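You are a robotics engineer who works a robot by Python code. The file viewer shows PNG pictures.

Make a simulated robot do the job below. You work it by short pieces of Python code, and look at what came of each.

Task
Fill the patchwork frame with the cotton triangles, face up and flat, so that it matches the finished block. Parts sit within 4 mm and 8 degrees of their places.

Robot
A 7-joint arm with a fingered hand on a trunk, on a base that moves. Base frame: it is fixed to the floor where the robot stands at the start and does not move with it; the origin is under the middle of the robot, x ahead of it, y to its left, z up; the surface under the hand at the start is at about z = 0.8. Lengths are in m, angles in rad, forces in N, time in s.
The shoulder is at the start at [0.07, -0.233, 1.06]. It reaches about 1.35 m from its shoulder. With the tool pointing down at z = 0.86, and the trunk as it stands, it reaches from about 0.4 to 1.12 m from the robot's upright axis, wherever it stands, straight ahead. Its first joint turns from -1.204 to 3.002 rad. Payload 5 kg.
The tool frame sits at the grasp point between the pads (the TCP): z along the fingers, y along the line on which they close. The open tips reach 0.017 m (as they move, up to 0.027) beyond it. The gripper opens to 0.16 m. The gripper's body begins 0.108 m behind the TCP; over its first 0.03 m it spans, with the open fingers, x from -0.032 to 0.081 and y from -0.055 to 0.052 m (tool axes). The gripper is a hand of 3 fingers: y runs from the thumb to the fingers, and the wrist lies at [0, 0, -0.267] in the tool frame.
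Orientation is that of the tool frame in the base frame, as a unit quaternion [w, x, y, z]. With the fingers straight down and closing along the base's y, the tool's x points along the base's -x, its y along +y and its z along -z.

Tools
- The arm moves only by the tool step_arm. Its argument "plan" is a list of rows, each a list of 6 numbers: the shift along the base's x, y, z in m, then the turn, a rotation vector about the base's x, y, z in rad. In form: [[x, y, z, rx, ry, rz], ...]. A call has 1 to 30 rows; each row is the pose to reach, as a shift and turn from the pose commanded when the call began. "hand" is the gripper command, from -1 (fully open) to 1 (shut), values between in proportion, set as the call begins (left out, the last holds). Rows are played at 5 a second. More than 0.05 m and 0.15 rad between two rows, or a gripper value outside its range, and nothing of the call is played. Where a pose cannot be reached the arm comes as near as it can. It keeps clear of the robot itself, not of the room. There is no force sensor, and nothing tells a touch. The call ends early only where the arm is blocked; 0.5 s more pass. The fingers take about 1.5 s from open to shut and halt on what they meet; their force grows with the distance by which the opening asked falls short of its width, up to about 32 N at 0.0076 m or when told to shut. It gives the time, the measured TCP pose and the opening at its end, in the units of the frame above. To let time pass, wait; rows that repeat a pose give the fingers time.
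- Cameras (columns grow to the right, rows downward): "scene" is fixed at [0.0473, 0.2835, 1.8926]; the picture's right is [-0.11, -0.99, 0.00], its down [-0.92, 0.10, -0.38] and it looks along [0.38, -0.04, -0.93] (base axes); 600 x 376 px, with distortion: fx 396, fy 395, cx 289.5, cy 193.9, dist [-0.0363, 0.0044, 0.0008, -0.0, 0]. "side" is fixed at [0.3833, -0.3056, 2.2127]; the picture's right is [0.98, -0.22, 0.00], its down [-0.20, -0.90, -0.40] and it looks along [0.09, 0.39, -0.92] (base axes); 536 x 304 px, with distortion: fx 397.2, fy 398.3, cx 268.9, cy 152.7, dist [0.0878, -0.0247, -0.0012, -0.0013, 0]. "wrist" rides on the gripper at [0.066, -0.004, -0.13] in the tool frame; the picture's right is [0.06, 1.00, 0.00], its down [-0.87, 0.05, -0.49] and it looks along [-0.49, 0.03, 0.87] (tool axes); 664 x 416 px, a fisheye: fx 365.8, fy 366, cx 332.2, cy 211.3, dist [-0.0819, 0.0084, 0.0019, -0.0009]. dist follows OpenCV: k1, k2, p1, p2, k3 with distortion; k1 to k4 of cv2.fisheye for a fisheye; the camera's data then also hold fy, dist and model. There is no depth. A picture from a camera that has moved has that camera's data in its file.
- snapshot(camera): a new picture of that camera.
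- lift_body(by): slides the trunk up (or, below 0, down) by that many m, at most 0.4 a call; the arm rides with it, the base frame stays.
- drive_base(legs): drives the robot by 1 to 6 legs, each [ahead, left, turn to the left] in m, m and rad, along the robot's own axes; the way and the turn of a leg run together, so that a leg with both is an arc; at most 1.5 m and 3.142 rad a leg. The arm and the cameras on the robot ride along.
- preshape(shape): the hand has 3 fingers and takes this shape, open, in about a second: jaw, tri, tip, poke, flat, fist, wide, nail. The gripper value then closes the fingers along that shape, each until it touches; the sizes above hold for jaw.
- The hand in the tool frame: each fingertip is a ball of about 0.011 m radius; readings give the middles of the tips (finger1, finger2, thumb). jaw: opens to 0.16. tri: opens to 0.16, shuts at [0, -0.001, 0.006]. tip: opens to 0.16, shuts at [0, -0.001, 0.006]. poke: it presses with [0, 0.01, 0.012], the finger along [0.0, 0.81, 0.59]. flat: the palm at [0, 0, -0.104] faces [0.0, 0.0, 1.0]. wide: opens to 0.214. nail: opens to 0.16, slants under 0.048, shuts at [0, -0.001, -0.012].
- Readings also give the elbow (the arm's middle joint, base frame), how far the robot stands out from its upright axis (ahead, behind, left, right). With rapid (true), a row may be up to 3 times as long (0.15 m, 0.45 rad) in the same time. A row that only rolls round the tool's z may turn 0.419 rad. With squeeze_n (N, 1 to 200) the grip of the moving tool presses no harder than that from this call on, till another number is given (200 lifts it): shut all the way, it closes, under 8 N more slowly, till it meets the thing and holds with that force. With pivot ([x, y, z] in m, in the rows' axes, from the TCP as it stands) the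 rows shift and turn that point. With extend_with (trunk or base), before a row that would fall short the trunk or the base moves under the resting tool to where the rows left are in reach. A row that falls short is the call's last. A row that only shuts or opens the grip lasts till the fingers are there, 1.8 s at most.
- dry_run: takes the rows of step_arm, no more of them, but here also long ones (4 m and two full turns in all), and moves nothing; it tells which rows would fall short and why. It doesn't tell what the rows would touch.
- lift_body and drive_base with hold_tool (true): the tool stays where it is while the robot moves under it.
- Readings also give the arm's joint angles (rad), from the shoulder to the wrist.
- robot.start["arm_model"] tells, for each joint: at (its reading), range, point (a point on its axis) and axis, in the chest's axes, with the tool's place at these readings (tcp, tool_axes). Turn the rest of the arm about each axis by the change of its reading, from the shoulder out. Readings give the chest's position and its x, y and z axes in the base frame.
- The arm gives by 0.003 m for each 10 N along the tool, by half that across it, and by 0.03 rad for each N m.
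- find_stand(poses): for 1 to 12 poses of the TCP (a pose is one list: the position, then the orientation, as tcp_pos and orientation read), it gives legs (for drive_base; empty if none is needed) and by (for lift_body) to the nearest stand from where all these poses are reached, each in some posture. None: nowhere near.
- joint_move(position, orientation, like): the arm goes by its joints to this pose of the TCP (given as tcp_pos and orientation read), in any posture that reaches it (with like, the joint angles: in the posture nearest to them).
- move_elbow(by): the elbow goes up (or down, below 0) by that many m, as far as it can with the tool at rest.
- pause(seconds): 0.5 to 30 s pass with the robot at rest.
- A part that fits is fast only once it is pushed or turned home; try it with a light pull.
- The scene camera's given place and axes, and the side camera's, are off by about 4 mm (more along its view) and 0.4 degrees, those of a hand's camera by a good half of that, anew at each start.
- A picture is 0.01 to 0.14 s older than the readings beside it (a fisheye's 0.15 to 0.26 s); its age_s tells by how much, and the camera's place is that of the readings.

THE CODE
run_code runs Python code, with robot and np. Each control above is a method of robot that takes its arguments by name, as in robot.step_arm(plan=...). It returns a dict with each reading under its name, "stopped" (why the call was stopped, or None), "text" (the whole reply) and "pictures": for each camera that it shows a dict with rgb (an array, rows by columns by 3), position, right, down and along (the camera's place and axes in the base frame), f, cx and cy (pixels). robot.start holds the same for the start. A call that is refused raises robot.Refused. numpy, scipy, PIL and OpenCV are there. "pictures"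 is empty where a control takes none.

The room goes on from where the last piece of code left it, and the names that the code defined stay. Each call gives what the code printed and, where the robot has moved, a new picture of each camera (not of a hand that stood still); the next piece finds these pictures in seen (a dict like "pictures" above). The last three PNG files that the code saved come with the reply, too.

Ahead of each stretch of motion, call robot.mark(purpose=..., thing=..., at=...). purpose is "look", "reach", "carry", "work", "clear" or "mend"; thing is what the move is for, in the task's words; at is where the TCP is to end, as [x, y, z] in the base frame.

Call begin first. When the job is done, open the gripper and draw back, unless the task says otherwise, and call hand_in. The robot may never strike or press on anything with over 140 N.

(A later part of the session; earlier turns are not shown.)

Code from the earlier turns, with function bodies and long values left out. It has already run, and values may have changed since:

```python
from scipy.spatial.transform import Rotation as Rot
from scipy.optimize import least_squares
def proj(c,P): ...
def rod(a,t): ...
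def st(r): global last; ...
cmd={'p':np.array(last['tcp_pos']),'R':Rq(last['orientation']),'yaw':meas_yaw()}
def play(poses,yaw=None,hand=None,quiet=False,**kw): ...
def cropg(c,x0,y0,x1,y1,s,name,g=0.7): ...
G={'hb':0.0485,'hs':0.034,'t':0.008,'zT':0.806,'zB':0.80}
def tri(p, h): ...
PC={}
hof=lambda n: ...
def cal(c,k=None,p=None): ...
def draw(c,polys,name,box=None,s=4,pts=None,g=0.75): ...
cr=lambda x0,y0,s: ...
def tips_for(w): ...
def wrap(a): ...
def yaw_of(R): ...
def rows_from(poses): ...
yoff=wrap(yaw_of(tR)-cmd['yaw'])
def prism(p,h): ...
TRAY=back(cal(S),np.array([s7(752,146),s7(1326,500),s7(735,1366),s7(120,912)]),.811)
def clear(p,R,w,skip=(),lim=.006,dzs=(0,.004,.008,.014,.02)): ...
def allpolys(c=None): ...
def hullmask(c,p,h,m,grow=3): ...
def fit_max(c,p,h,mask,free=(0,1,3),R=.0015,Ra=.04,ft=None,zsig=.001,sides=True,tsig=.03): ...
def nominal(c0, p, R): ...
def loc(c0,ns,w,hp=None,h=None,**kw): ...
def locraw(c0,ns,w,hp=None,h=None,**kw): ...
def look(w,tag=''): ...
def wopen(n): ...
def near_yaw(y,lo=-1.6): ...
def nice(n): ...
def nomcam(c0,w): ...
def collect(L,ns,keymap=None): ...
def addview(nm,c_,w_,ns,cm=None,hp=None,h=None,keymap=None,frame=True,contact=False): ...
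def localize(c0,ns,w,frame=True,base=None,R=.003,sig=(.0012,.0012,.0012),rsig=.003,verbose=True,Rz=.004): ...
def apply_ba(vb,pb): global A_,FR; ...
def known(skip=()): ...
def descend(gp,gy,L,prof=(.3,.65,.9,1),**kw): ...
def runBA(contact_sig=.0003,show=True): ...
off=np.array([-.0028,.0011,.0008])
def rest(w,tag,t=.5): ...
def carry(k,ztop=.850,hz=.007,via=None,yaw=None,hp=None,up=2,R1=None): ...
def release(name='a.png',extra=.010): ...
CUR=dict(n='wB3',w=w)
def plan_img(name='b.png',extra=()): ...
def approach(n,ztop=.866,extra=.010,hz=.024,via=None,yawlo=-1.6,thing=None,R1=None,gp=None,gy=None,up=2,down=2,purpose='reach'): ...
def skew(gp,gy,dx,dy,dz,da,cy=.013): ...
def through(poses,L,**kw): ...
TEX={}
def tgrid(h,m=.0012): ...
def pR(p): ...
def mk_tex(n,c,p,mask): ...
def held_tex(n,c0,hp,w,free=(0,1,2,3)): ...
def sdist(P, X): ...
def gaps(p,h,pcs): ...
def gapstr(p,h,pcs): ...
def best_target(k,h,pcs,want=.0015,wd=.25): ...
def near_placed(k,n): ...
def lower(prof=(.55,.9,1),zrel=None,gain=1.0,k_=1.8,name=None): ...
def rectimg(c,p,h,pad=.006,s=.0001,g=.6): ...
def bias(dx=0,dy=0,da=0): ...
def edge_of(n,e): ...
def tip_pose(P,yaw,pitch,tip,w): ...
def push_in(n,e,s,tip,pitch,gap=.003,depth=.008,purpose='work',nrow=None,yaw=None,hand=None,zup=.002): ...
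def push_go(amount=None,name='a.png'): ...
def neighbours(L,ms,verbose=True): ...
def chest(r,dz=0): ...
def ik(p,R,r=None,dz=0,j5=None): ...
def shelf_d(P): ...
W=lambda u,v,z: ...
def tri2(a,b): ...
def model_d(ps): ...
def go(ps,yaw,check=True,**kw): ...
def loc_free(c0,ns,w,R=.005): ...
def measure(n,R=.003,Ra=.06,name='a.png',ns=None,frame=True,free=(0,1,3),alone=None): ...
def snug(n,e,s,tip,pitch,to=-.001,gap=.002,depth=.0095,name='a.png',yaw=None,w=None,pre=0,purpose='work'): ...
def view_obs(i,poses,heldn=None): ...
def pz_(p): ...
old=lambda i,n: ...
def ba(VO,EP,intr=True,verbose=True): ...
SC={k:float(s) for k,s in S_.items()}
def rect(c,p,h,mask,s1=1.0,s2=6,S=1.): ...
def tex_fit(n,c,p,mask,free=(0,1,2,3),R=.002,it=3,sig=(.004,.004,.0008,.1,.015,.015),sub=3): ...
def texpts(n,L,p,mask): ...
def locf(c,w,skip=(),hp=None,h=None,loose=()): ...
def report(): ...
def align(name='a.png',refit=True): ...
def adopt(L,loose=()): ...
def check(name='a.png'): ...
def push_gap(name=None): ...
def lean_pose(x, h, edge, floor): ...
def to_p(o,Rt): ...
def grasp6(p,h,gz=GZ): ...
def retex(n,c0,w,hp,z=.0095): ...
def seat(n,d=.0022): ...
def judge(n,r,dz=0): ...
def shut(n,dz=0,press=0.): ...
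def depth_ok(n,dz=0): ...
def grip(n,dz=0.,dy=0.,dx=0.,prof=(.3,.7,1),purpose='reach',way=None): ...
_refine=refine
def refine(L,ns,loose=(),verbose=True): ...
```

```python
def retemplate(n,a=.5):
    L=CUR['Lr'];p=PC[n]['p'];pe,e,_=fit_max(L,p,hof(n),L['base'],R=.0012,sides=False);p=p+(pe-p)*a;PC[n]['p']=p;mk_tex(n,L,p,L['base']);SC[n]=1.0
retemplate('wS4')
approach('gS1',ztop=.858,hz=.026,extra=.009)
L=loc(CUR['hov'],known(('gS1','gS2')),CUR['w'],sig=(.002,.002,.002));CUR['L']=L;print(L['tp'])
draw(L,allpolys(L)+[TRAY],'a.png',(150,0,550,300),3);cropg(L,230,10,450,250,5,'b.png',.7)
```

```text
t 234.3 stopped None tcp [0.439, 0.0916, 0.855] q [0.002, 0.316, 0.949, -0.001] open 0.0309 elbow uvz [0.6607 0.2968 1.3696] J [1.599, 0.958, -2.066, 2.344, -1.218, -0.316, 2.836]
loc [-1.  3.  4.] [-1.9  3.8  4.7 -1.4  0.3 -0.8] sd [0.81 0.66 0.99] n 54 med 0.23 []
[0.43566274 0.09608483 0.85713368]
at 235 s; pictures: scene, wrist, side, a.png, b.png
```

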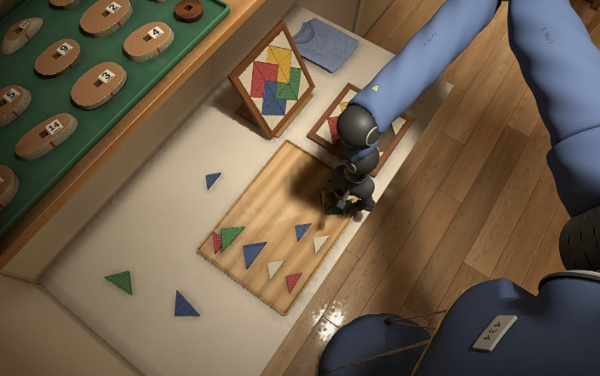

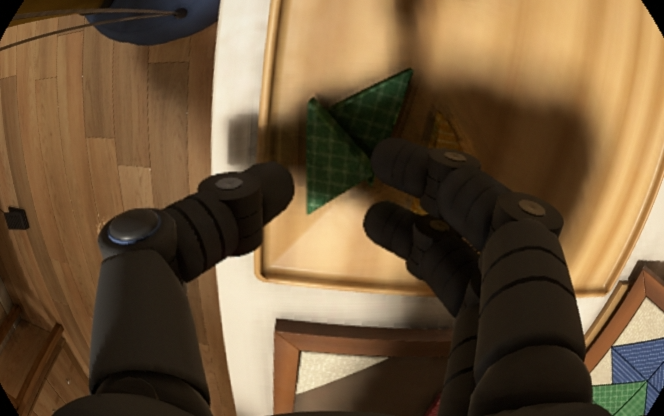

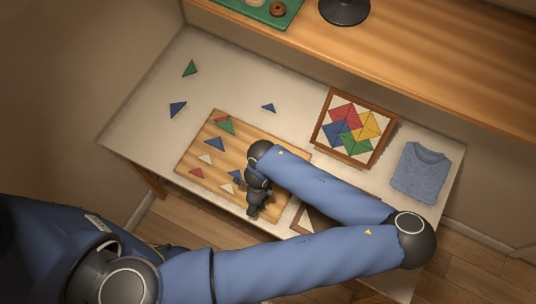

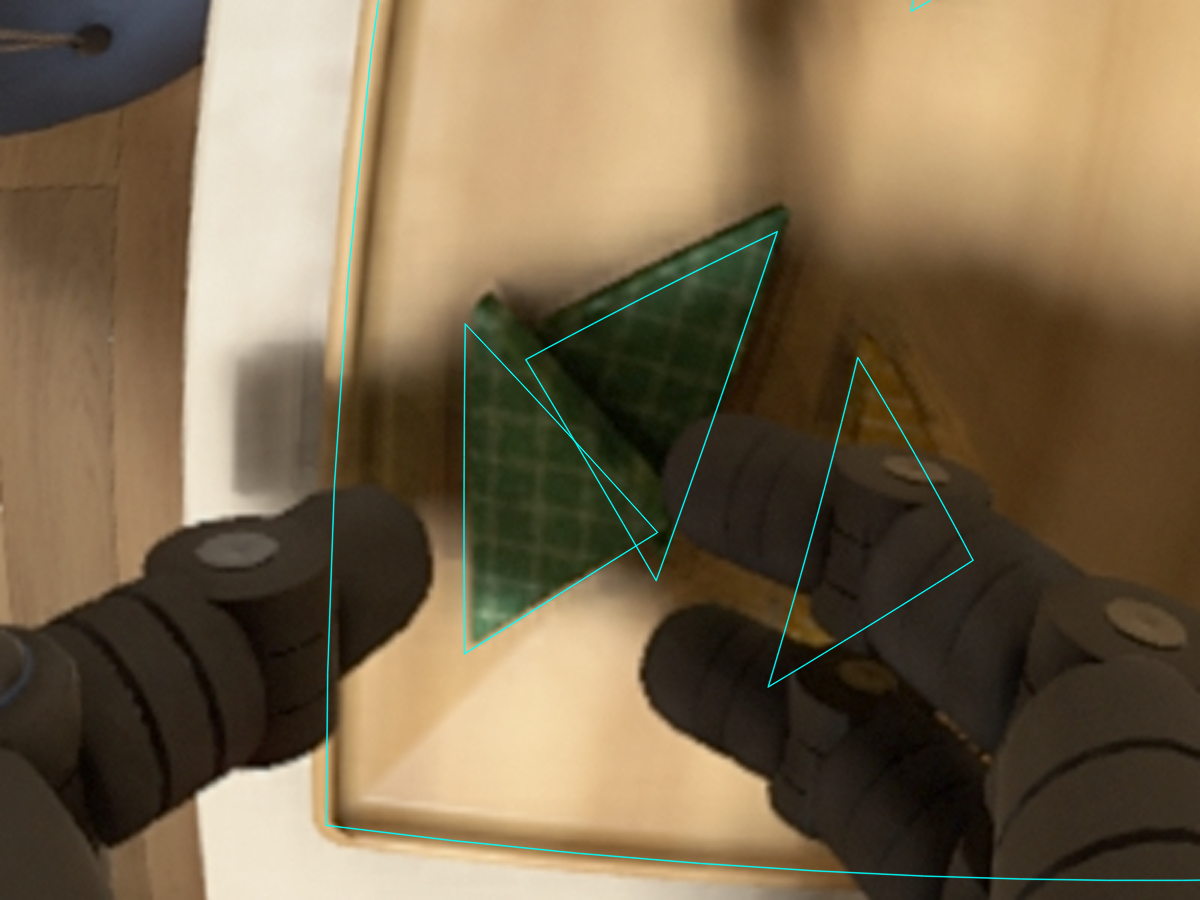

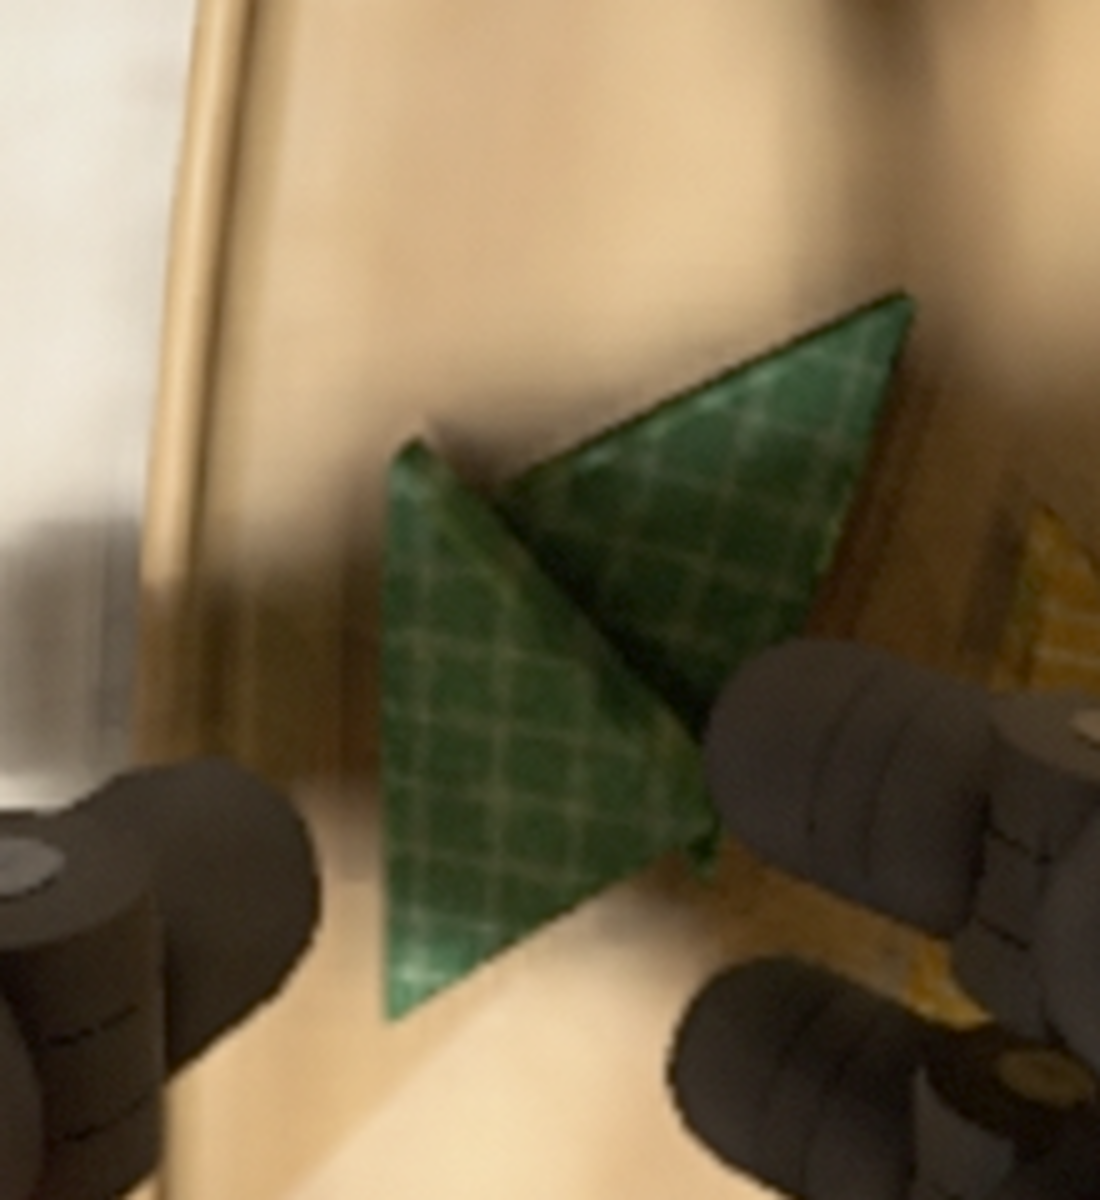

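```python
L=loc(CUR['hov'],known(('gS1',)),CUR['w'],sig=(.001,.001,.001),R=.0015,Rz=.002,verbose=2);CUR['L']=L;print(L['tp'])
m2=hullmask(L,PC['gS1']['p'],G['hs'],L['base'].copy(),4)
q2,e,k=fit_max(L,PC['gS2']['p'],G['hs'],m2,R=.003);print('gS2',np.round((q2-PC['gS2']['p'])*1e3,1),e,k)
f=cr(230,10,5);obsT=[(0,f(692,840)),(1,f(391,460)),(2,f(391,1026))];obsB=[(1,f(420,434))]
Y=tri(q2,G['hs'])
def rs(p):
    X,Xb=prism(p,G['hs']);r=[(proj(L,X[i])-uv)/.6 for i,uv in obsT]+[(proj(L,Xb[i])-uv)/.8 for i,uv in obsB]
    n_=np.cross(Xb[1]-Xb[0],Xb[2]-Xb[0]);n_/=np.linalg.norm(n_)*np.sign(n_[2]);P=np.linspace(Y[0],Y[1],200);P2=np.linspace(Y[0],Y[2],200);P=np.vstack([P,P2]);ins=sdist(P[:,:2],Xb[:,:2])<.0005
    d=((P[ins]-Xb[0])@n_).max() if ins.any() else -.003
    return np.concatenate(r+[[(Xb[:,2].min()-.8043)/.0004,d/.0004]])
o_=least_squares(rs,PC['gS1']['p'],x_scale=[1e-3,1e-3,1e-3,.02,.02,.02],diff_step=1e-4);p=o_.x;print(np.round(p,4),np.round(o_.fun,1))
q,e,k=fit_max(L,p,G['hs'],L['base'],R=.0004,Ra=.01,free=(0,1,2,3,4,5),zsig=.0006,tsig=.015);print(np.round(q,4),e,k);print(np.round(prism(q,G['hs'])[1],4))
draw(L,[tri(q,G['hs']),prism(q,G['hs'])[1],Y,tri(PC['yS1']['p'],G['hs']),TRAY],'a.png',(230,10,450,250),5,g=.6)
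```

```text
loc [1.  1.5 2. ] [ 0.1  2.3  2.1 -2.5 -2.4  0.1] sd [0.19 0.4  0.56] n 67 med 0.38 [('yS1', 2, 1.6), ('gS2', 5, 0.3), ('gS2', 7, -0.0), ('wB2', 4, 0.4), ('wB2', 10, -0.3), ('wB2', 9, 1.3), ('F010', 1, -0.1), ('F000', 6, -0.9), ('F300', 12, -0.0), ('F301', 11, -0.4)]
[0.4376855  0.09455474 0.8544898 ]
gS2 [ -1.    2.2   0.  -12.2   0.    0. ] 0.3608847293843809 [4, 34, 83]
[ 0.4308  0.0844  0.8174  0.9327  0.1337 -0.3953] [ 2.4  1.  -3.  -0.5 -1.1  1.2  2.2 -1.6 -1.1  0.4]
[ 0.4306  0.0842  0.8172  0.938   0.1422 -0.3594] 0.3098810846281092 [79, 61, 43]
[[0.4507 0.1126 0.8196]
 [0.4043 0.1068 0.8125]
 [0.4587 0.069  0.8032]]
at 235 s; pictures: a.png
```

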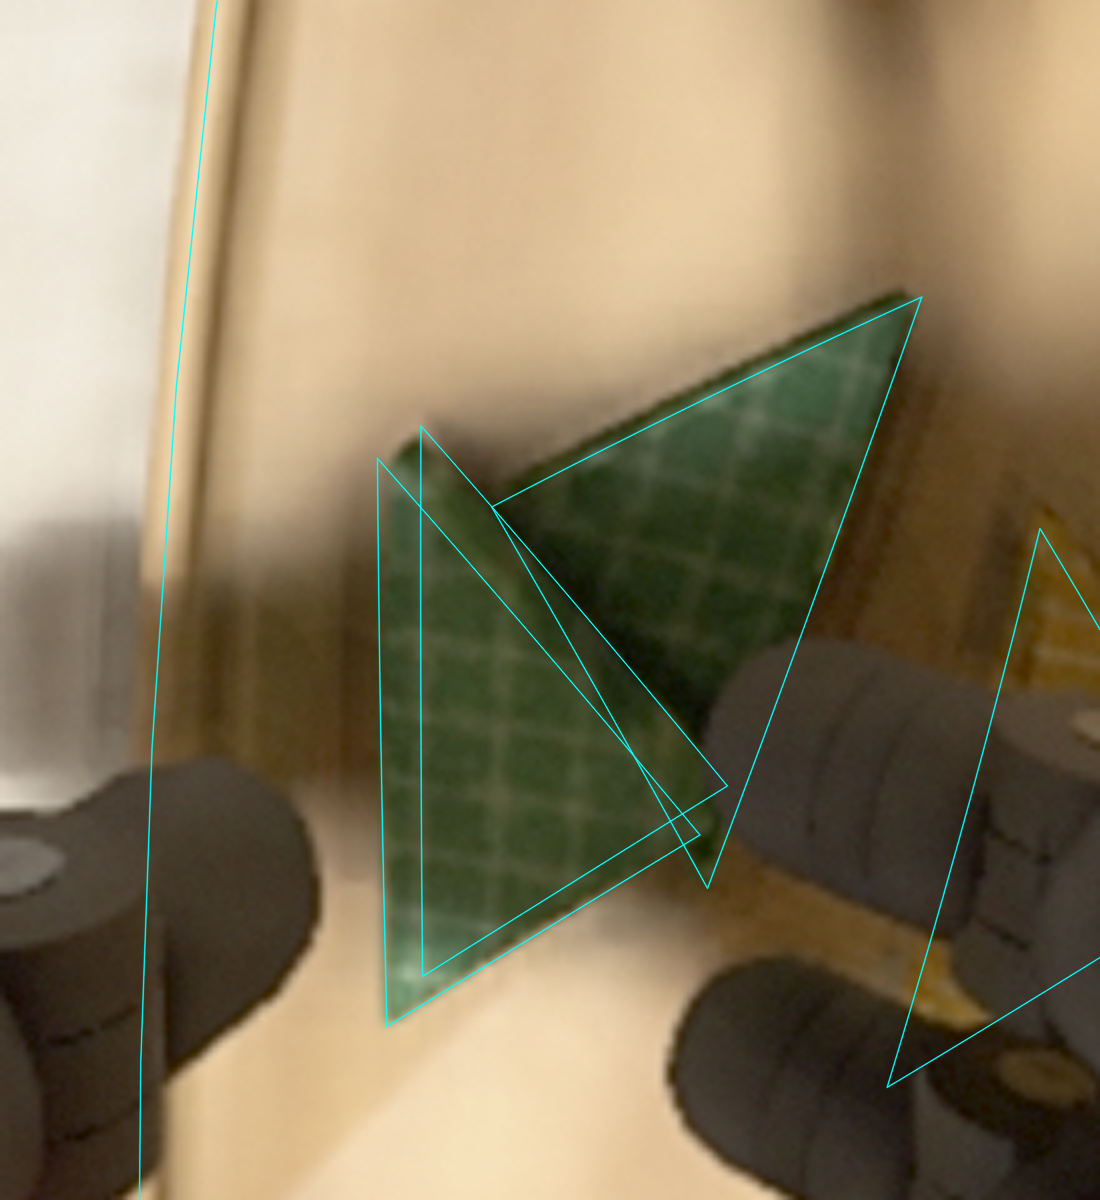

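```python
def rest_pose(x,h,A,B,floor):
    # piece lying on the edge AB (its height given) and on the floor; x = hyp-mid xy and yaw
    t=(B-A)/np.linalg.norm(B-A);lo,hi=0.,.6
    def mk(a):
        p=np.array([x[0],x[1],0,x[2],0,0]);up=np.cross([0,0,1.],t);up*=-np.sign((tri(p,h).mean(0)-A)[:2]@up[:2]);Rr=rod(np.cross(up,[0,0,1.]),a);Rt=Rr@pR(p);n_=Rt[:,2]
        z=A[2]+(G['t']-(x[0]-A[0])*n_[0]-(x[1]-A[1])*n_[1])/n_[2];return to_p(np.array([x[0],x[1],z]),Rt)
    for _ in range(30):
        a=(lo+hi)/2
        if prism(mk(a),h)[1][:,2].min()>floor: lo=a
        else: hi=a
    return mk(a)
Ln=dict(cal(nominal(CUR['hov'],cmd['p']+off,Rot.from_euler('z',yoff)*cmd['R'])));Ln['tp']=cmd['p']+off;Ln['base']=L['base'];Ln['tR']=(Rot.from_euler('z',yoff)*cmd['R']).as_matrix()
for dzc in (0,.001,.002,.003):
    Lq=dict(Ln);Lq['position']=Ln['position']+[0,0,dzc];Lq['tp']=Ln['tp']+[0,0,dzc]
    q2,e2,k=fit_max(Lq,PC['gS2']['p'],G['hs'],m2,R=.004,Ra=.03);Y=tri(q2,G['hs'])
    o_=least_squares(lambda x:np.concatenate([(proj(Lq,prism(rest_pose(x,G['hs'],Y[0],Y[1],.8043),G['hs'])[d][i])-uv) for d,ob in enumerate((obsT,obsB)) for i,uv in ob]),[.4306,.084,.93],diff_step=1e-4)
    p=rest_pose(o_.x,G['hs'],Y[0],Y[1],.8043);q,e,k=fit_max(Lq,p,G['hs'],L['base'],R=.0008,Ra=.02);print(dzc,np.round(q2[[0,1,3]],4),round(e2,3),np.round(o_.fun,1),np.round(q,4),round(e,3))
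    if dzc==.001: keep=(Lq,q,q2)
Lq,q,q2=keep
draw(Lq,[tri(q,G['hs']),prism(q,G['hs'])[1],tri(q2,G['hs']),tri(PC['yS1']['p'],G['hs']),TRAY],'a.png',(230,10,450,250),5,g=.6)
```

```text
0 [ 0.4396  0.1275 -2.4373] 0.356 [ 4.2 -1.4 -0.7  0.5 -3.1  2.6 -0.3 -1.1] [ 0.4295  0.0827  0.8188  0.9235  0.1451 -0.2234] 0.309
0.001 [ 0.4399  0.1275 -2.4385] 0.358 [ 3.9 -1.7 -0.6  0.7 -3.   2.3 -0.3 -0.9] [ 0.4299  0.0825  0.8188  0.9229  0.144  -0.2224] 0.315
0.002 [ 0.4401  0.1276 -2.438 ] 0.358 [ 3.7 -1.9 -0.4  0.9 -2.9  1.9 -0.2 -0.6] [ 0.4303  0.0822  0.8188  0.9232  0.1428 -0.2202] 0.32
0.003 [ 0.4403  0.1278 -2.4379] 0.36 [ 3.4 -2.2 -0.3  1.2 -2.9  1.6 -0.2 -0.3] [ 0.4308  0.0817  0.8187  0.9281  0.1413 -0.2178] 0.324
at 235 s; pictures: a.png
```

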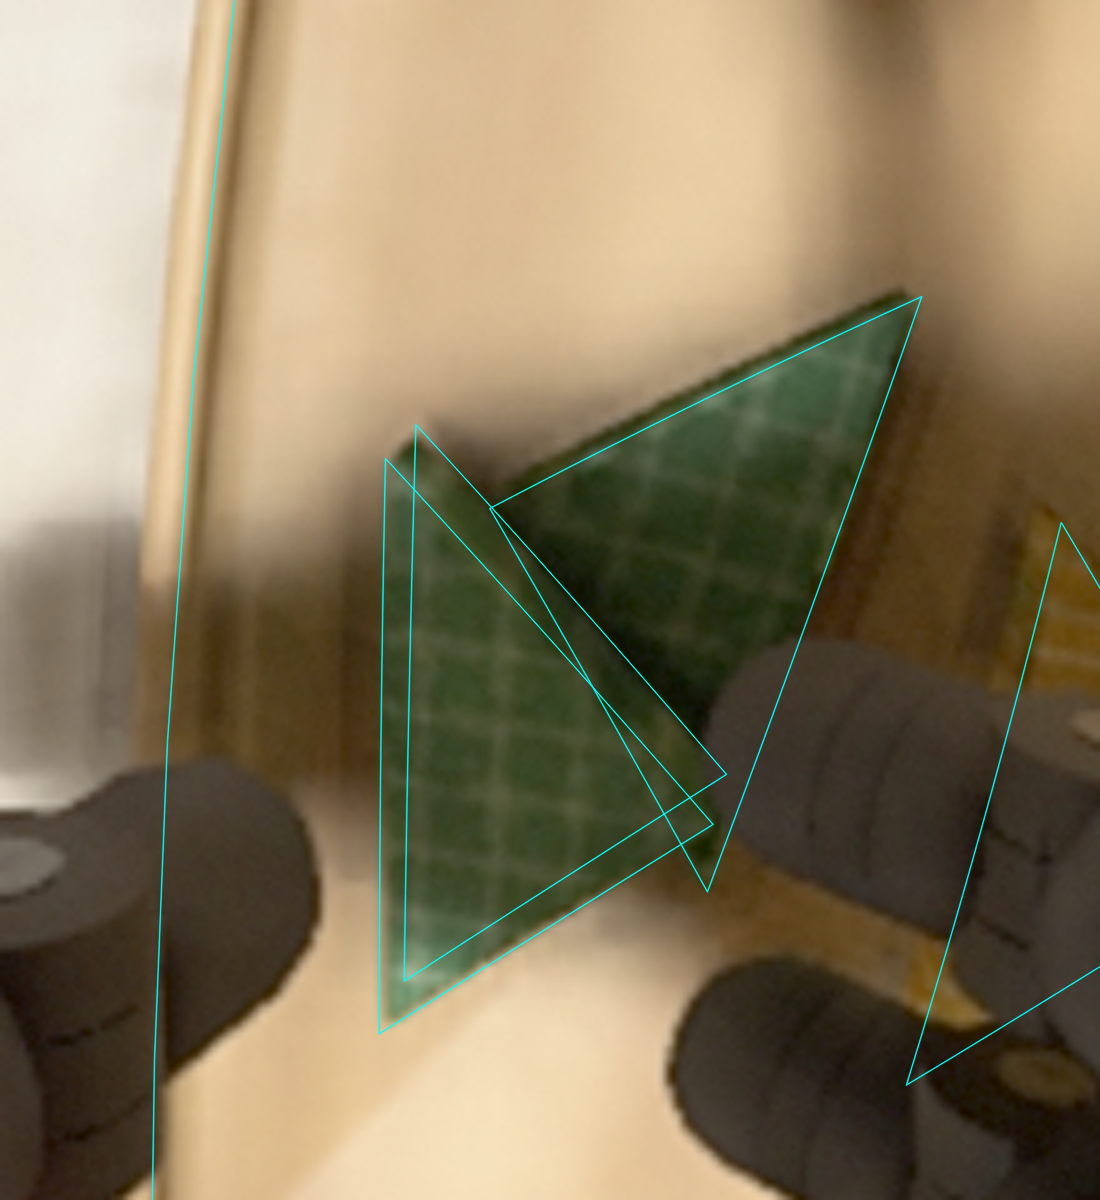

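```python
dzc=.0023;Lq=dict(Ln);Lq['position']=Ln['position']+[0,0,dzc];Lq['tp']=Ln['tp']+[0,0,dzc]
q2,e2,k=fit_max(Lq,PC['gS2']['p'],G['hs'],m2,R=.004,Ra=.03);Y=tri(q2,G['hs']);q=rest_pose([.4304,.082,.925],G['hs'],Y[0],Y[1],.8043);q,e,k=fit_max(Lq,q,G['hs'],L['base'],R=.0008,Ra=.02)
PC['gS1']['p']=q;PC['gS2']['p']=q2;mk_tex('gS1',Lq,q,L['base']);CUR['L']=Lq
qy1,e,k=fit_max(Lq,PC['yS1']['p'],G['hs'],L['base'],R=.003,Ra=.01);print('yS1',np.round((qy1-PC['yS1']['p'])*1e3,1),e,k)
for gz in (.0086,.0072):
    gp,gR=grasp6(q,G['hs'],gz);print(np.round(gp,4),np.round(gp+gR.apply(tips_for(CUR['w'])),4).tolist(),clear(gp,gR,CUR['w'],lim=.008))
def tilt_way(gp,gR,L,prof=((.020,.45),(.012,.85),(.005,1),(0,1))):
    dp=cmd['p']-L['tp'];Rl=Rot.from_matrix(L['tR']);dR=cmd['R']*Rl.inv();dR=Rot.from_euler('z',wrap(cmd['yaw']-yaw_of(L['tR'])));R1=dR*gR;rv=(R1*cmd['R'].inv()).as_rotvec()
    return [(gp+dp+gR.apply([0,0,-d]),Rot.from_rotvec(rv*s)*cmd['R']) for d,s in prof]
gp,gR=grasp6(q,G['hs'],.0076);ps=tilt_way(gp,gR,Lq);print(np.round(rows_from(ps),3));print(robot.dry_run(plan=rows_from(ps))['text'])
for p_,R_ in ps: print(clear(p_-(cmd['p']-Lq['tp']),R_,CUR['w'],lim=.004))
```

```text
yS1 [ 1.7  0.9  0.  39.5  0.   0. ] 0.2514750965840715 [27, 32, 0]
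[0.4372 0.0886 0.8296] [[0.4408, 0.119, 0.8312], [0.4649, 0.1016, 0.827], [0.4209, 0.0687, 0.8187]] {(0, 'gS1'): 3.1, (0, 'gS2'): 6.2, (1, 'gS1'): 3.1, (1, 'gS2'): 2.4, (2, 'gS1'): 4.4, (2, 'rim'): -3.3}
[0.4372 0.0889 0.8282] [[0.4408, 0.1194, 0.8298], [0.4649, 0.1019, 0.8256], [0.4209, 0.069, 0.8173]] {(0, 'gS1'): 3.0, (0, 'gS2'): 4.9, (1, 'gS1'): 3.0, (1, 'gS2'): 1.1, (2, 'gS1'): 4.1, (2, 'rim'): -4.2}
[[-0.001 -0.009 -0.007  0.119 -0.009  0.001]
 [-0.001 -0.007 -0.015  0.224 -0.018  0.003]
 [-0.    -0.005 -0.021  0.264 -0.021  0.003]
 [-0.    -0.003 -0.026  0.264 -0.021  0.003]]
every row is in reach
fingertips at the last pose, as now bent (base frame): [[0.442, 0.118, 0.829], [0.466, 0.101, 0.825], [0.422, 0.069, 0.816]]
{}
{}
{(2, 'rim'): -0.3}
{(0, 'gS1'): 3.0, (1, 'gS1'): 3.0, (1, 'gS2'): 1.5, (2, 'rim'): -4.0}
at 235 s; pictures: scene, wrist, side
```

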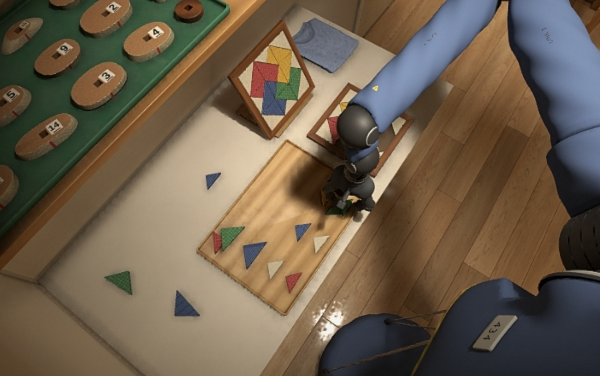

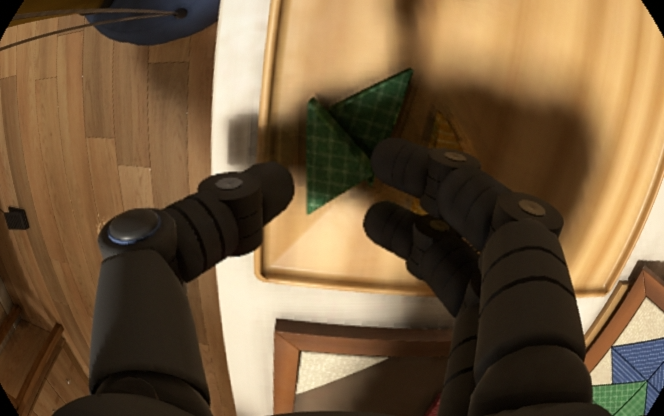

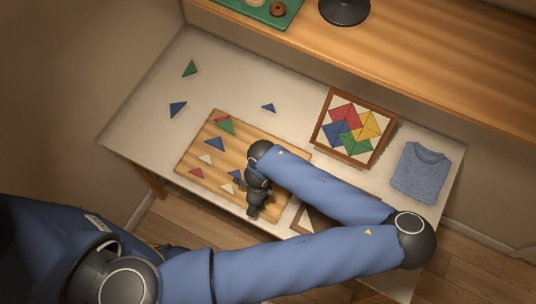

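```python
gp,gR=grasp6(q,G['hs'],.0080);gp=gp+gR.apply([0,.0046,0]);ps=tilt_way(gp,gR,Lq)
for p_,R_ in ps: print(clear(p_-(cmd['p']-Lq['tp']),R_,CUR['w'],lim=.004))
robot.mark(purpose='reach',thing=nice('gS1'),at=gp.tolist())
r=play(ps,cmd['yaw']+.003);c=rest(CUR['w'],'down')
o=held_tex('gS1',c,np.array([0,-.0158,.009,0]),CUR['w'],(0,1,2,3,4,5));print(np.round(o[0]*1e3,1),o[1:],last['fingertips']);cropg(c,230,50,450,280,5,'a.png',.6)
```

```text
{}
{}
{(2, 'gS1'): 1.9, (2, 'rim'): 3.0}
{(2, 'gS1'): -0.3, (2, 'rim'): 0.1}
t 236.0 stopped None tcp [0.4409, 0.091, 0.8304] q [-0.03, 0.313, 0.941, 0.128] open 0.031 elbow uvz [0.7236 0.1987 1.3363] J [1.471, 1.159, -2.054, 2.393, -0.922, -0.564, 2.536]
[ -0.5 -15.3   9.4   6.8  -5.9   0.6] (0.91, 7565) [[0.015, 0.0265, 0.006], [-0.0149, 0.0256, 0.0069], [0.0, -0.0258, 0.0054]]
at 236 s; pictures: scene, wrist, side, a.png
```

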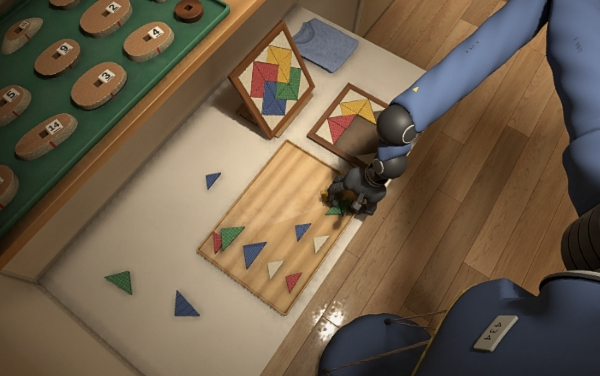

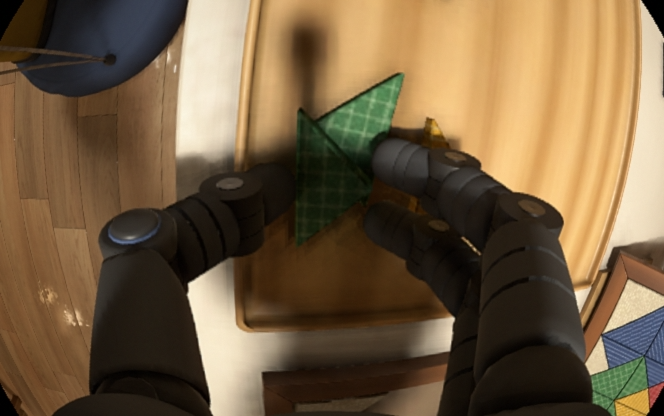

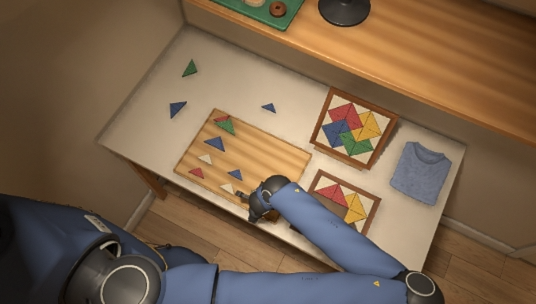

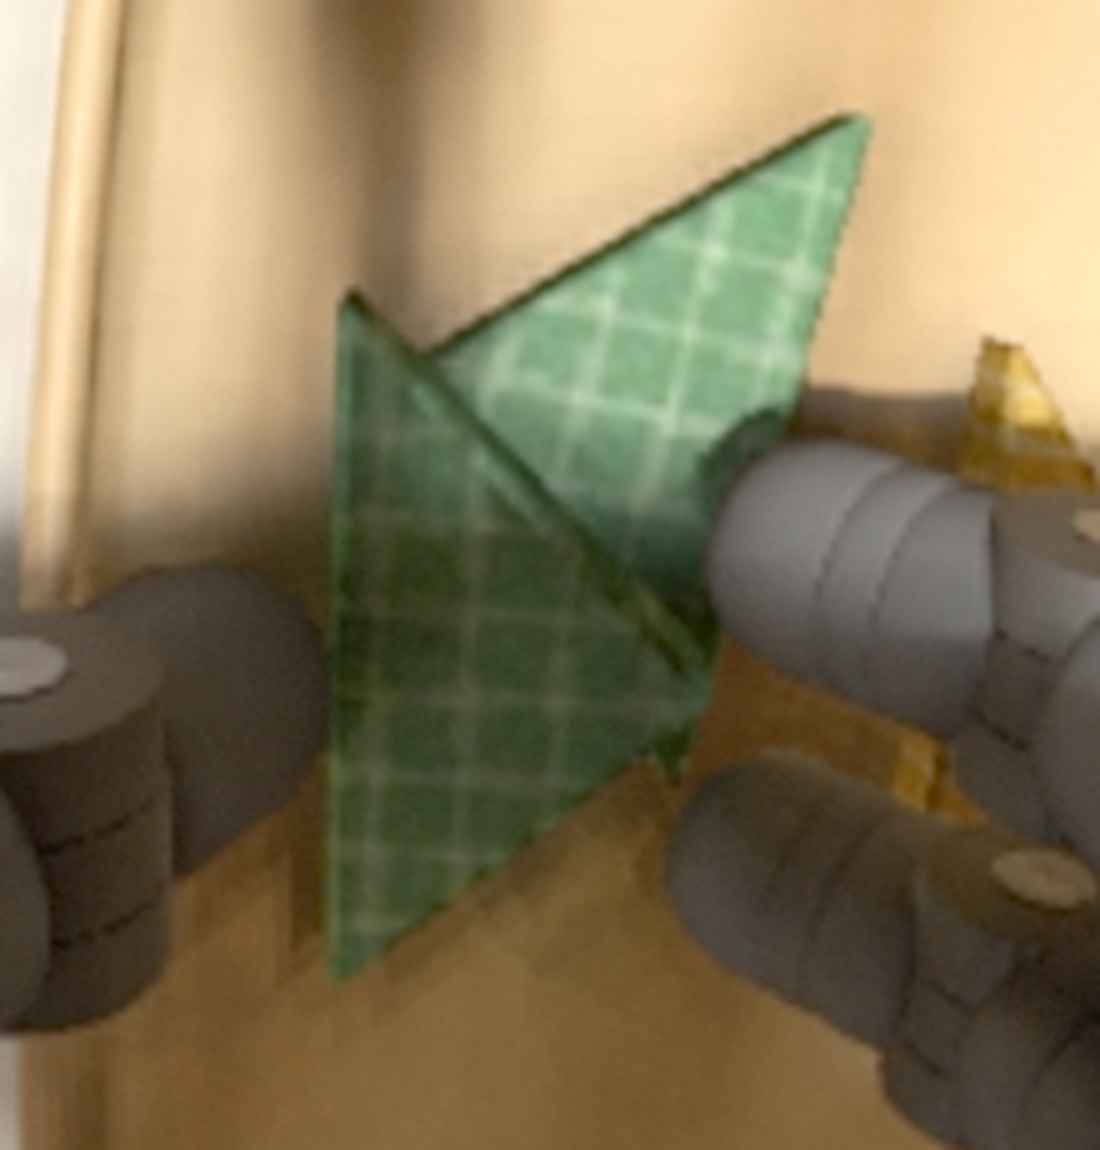

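```python
r=shut('gS1')
if CUR['ok']: im=carry('gSo',ztop=.856,yaw=np.radians(-41),hz=.008)
```

```text
t 237.4 stopped None tcp [0.442, 0.0911, 0.8297] q [-0.031, 0.312, 0.941, 0.128] open 0.0193 elbow uvz [0.7188 0.1986 1.3348] J [1.468, 1.162, -2.054, 2.393, -0.916, -0.567, 2.531]
[[0.0145, 0.0212, 0.0062], [-0.0154, 0.0213, 0.0071], [-0.0004, -0.021, 0.0049]]
in hand [ -0.  -11.9   9.2  15.2  15.   -3. ] (0.88, 6975)
grip ok True
t 240.5 stopped None tcp [0.7382, -0.0634, 0.8432] q [-0.001, 0.353, 0.936, 0.0] open 0.0204 elbow uvz [0.7704 0.0785 1.3674] J [1.613, 1.398, -2.005, 1.892, -1.196, -0.119, 2.059]
held tex [ -0.4 -11.7  10.   17.3  17.6 -19.4] 0.91 7135 edges [  0.8 -11.5   9.2  18.8] 0.359 open 0.0204
refined [-0.5 -0.1 -0.2 -0.3 -5.7  3. ] rBb:[ 0.1 -0.1],-2 yBa:[0.1 0.1],2 yBb:[0.1 0.1],2 wNR:[-0.  -0.1],0 ySo:[ 0.  -0.2],-4 wF:[ 0.  -0.1],3 wFR:[0. 0.],1
aim off nominal uv [-0.1 -0.5] 6 {'rim': [2.3, 35.9], 'yBb': [1.2, 1.2], 'wNR': [2.6, 2.6], 'wR': [1.2, 1.2]}
err xy [ 1.84 -0.42] yaw -1.4 tp [ 0.7395 -0.0638  0.8412] gaps now {'rim': [0.6, 34.2], 'yBb': [1.7, 1.9], 'wNR': [3.1, 3.2], 'wR': [-0.1, 0.1]}
at 241 s; pictures: scene, wrist, side, a.png
```

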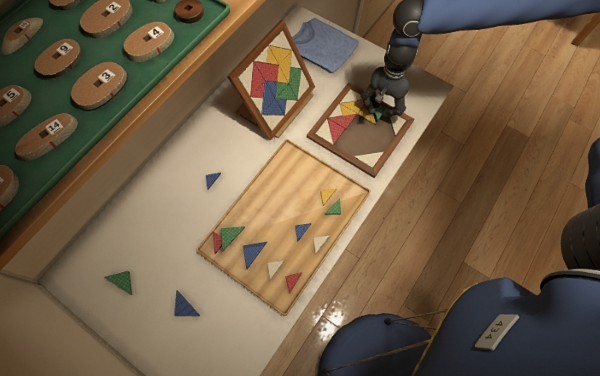

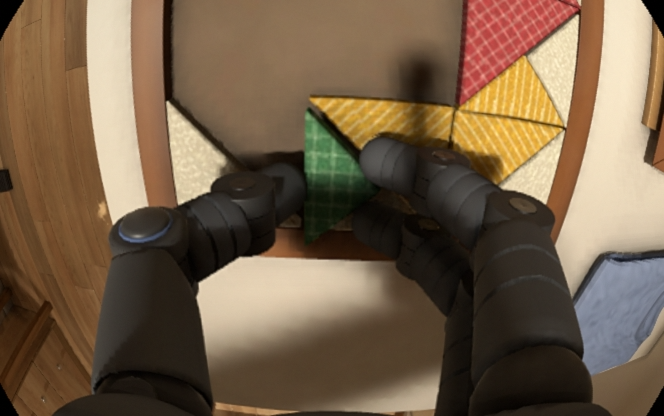

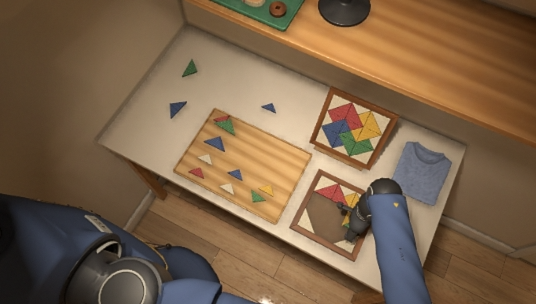

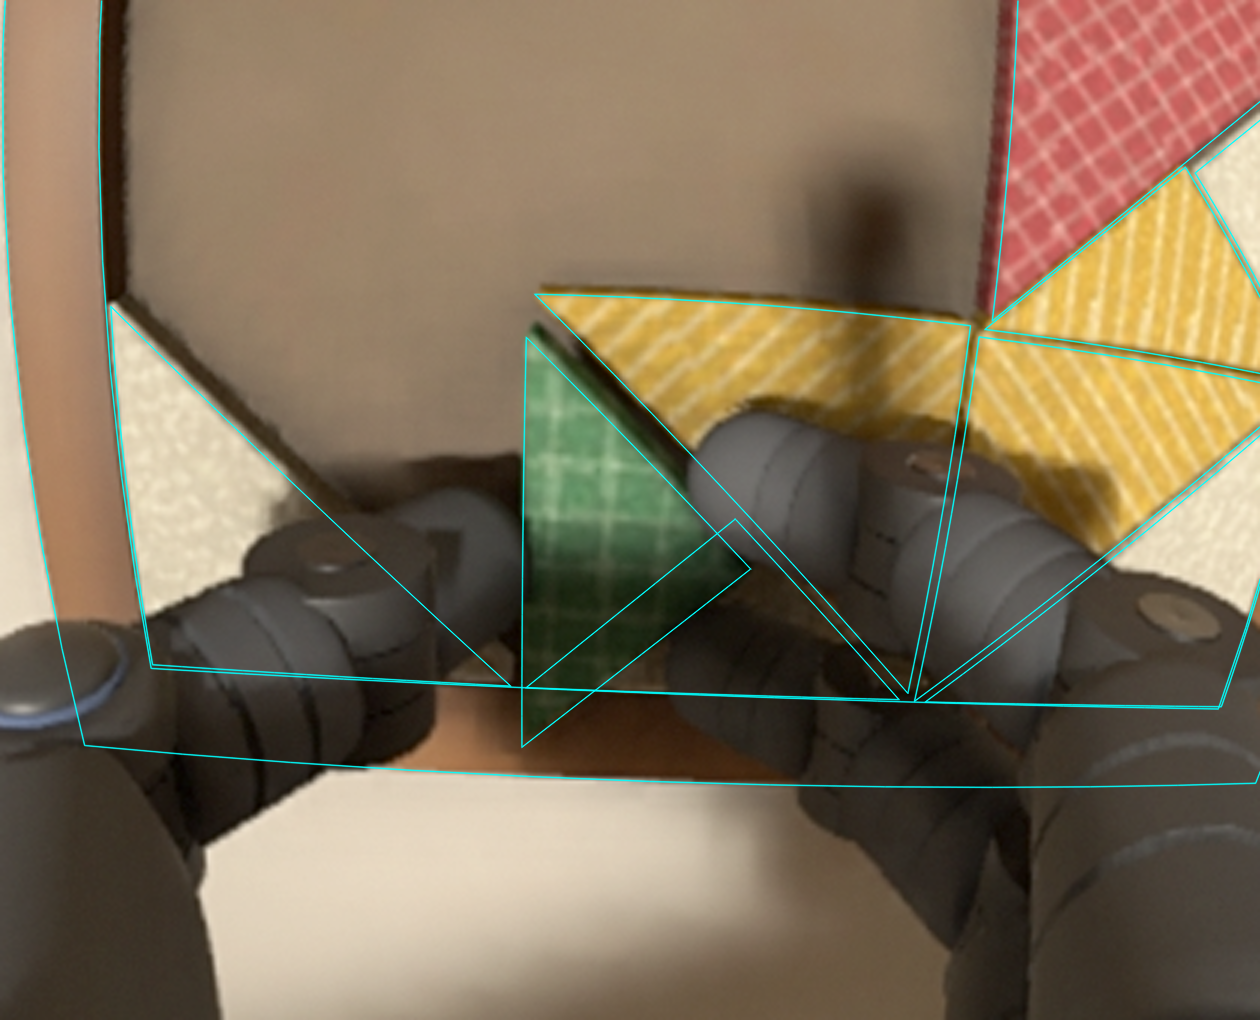

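```python
bias(0,-.2)
lower(gain=.9)
if CUR['mingap']>.0004: im=release()
```

```text
t 241.8 stopped None tcp [0.7367, -0.0631, 0.8364] q [0.0, 0.353, 0.936, 0.0] open 0.0204 elbow uvz [0.7676 0.0771 1.366 ] J [1.602, 1.396, -2.007, 1.894, -1.183, -0.127, 2.063]
held tex [ -0.4 -11.7  10.   18.2  15.8 -20.3] 0.91 7134 edges [  1.3 -11.4   9.2  22.5] 0.357 open 0.0204
refined [-0.2 -0.2 -0.1  1.  -1.3 -1. ] rBb:[ 0.1 -0.1],-2 yBa:[0.  0.1],0 yBb:[0.  0.2],5 wNR:[-0.  -0.1],0 ySo:[-0.  -0.2],-4 wF:[ 0.  -0.2],3 wFR:[0.1 0.1],6
aim off nominal uv [-0.1 -0.5] 6 {'rim': [2.3, 35.9], 'yBb': [1.2, 1.2], 'wNR': [2.4, 2.4], 'wR': [1.2, 1.2]}
err xy [-0.55 -0.06] yaw -0.8 tp [ 0.737  -0.0636  0.8351] gaps now {'rim': [2.7, 36.3], 'yBb': [1.3, 1.4], 'wNR': [2.1, 2.1], 'wR': [1.9, 1.9]}
worst corner mm 0.58 min gap 1.33
t 243.3 stopped None tcp [0.7366, -0.0632, 0.8365] q [0.0, 0.353, 0.936, 0.0] open 0.0297 elbow uvz [0.7676 0.0771 1.366 ] J [1.602, 1.396, -2.007, 1.894, -1.183, -0.126, 2.063]
refined [-0.6  0.3 -0.1 -3.1 -4.9  3.2] rBb:[ 0.1 -0.1],-2 yBa:[0.1 0. ],1 yBb:[0.  0.2],6 wNR:[-0. -0.],2 ySo:[-0.  -0.2],-3 wF:[ 0.1 -0.2],3 wR:[-0.2  0. ],11 wFR:[0.  0.1],3
tex 0.89 edges-tex [ -1.3   1.6 -11.5] 0.36 corner heights [-1.2  0.1  0.2] 0.89 FLAT
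placed gSo err uv [-1.3 -2.4] 25.4 slide in tool axes [ 0.54 -1.32] 20.4 gaps {'rim': [3.2, 37.5], 'yBb': [1.5, 2.3], 'wNR': [2.1, 2.2], 'wR': [2.8, 2.8]}
at 243 s; pictures: scene, wrist, side, a.png
```

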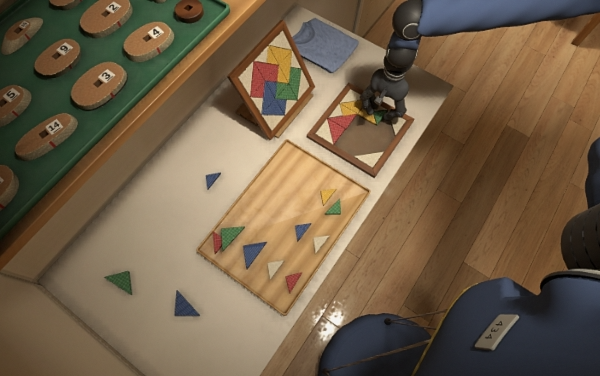

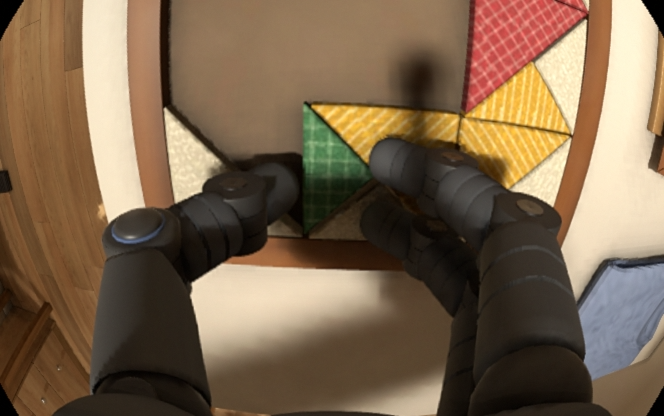

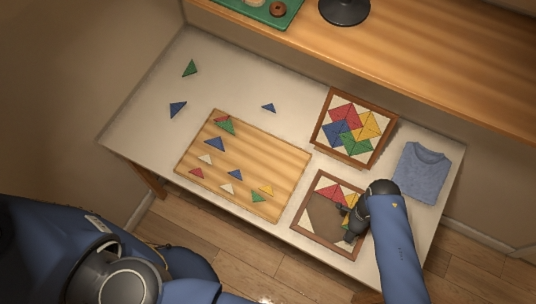

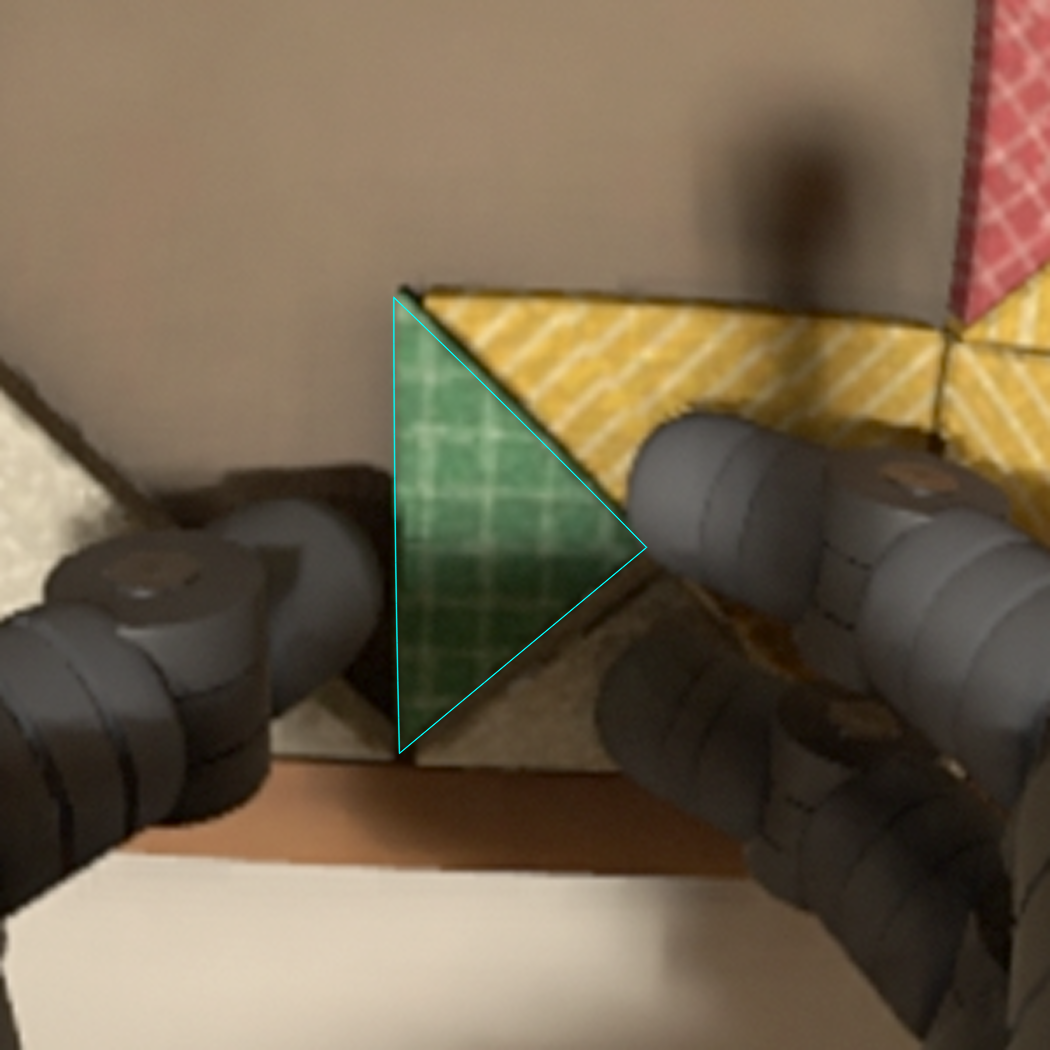

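```python
snug('gS1','hyp',.031,'thumb',-.155,to=-.0008,w=.0464,pre=2)
```

```text
out 2.4 push 3.2 tips z [0.8289 0.8289 0.8197]
t 245.0 stopped None tcp [0.7451, -0.0529, 0.8311] q [0.027, 0.354, 0.932, 0.072] open 0.0455 elbow uvz [0.7747 0.0436 1.3617] J [1.566, 1.459, -1.997, 1.951, -1.028, -0.232, 2.023]
refined [-0.7  0.2 -0.1 -3.  -7.4  3. ] rBb:[ 0.1 -0.1],-2 yBa:[0.2 0.5],1 yBb:[0.6 1.1],-5 gSo:[1.2 0.1],-11 wNR:[-0.  0.],3 ySo:[-0.  -0.1],-4 wF:[ 0.  -0.1],-1 wR:[ 0.  -0.1],4 wFR:[ 0.  -0.1],1
cc 0.91 tip gap 0.94 tip z [0.8197] edge out of place -0.96 {'rim': [2.6, 36.5], 'yBb': [0.9, 1.5], 'wNR': [4.1, 4.1], 'wR': [0.3, 0.5]}
rBb [0.5 0.2] 1.0; yBa [ 1.  -0.8] 0.2; yBb [-0.6  0.4] 0.1; gSo [-0.5  1. ] 0.8; wNR [-0.3  0.2] -0.5; ySo [ 0.9 -1. ] 0.7; wF [ 2.3 -0.3] 0.7; wR [ 0.  -1.1] 0.6; wFR [-0.1  0.5] 0.4; wFL [ 0.1 -0. ] 0.3; wNL [1.  1.7] -0.6; rBa [0.2 2.2] 0.1;
at 245 s; pictures: scene, wrist, side, a.png
```

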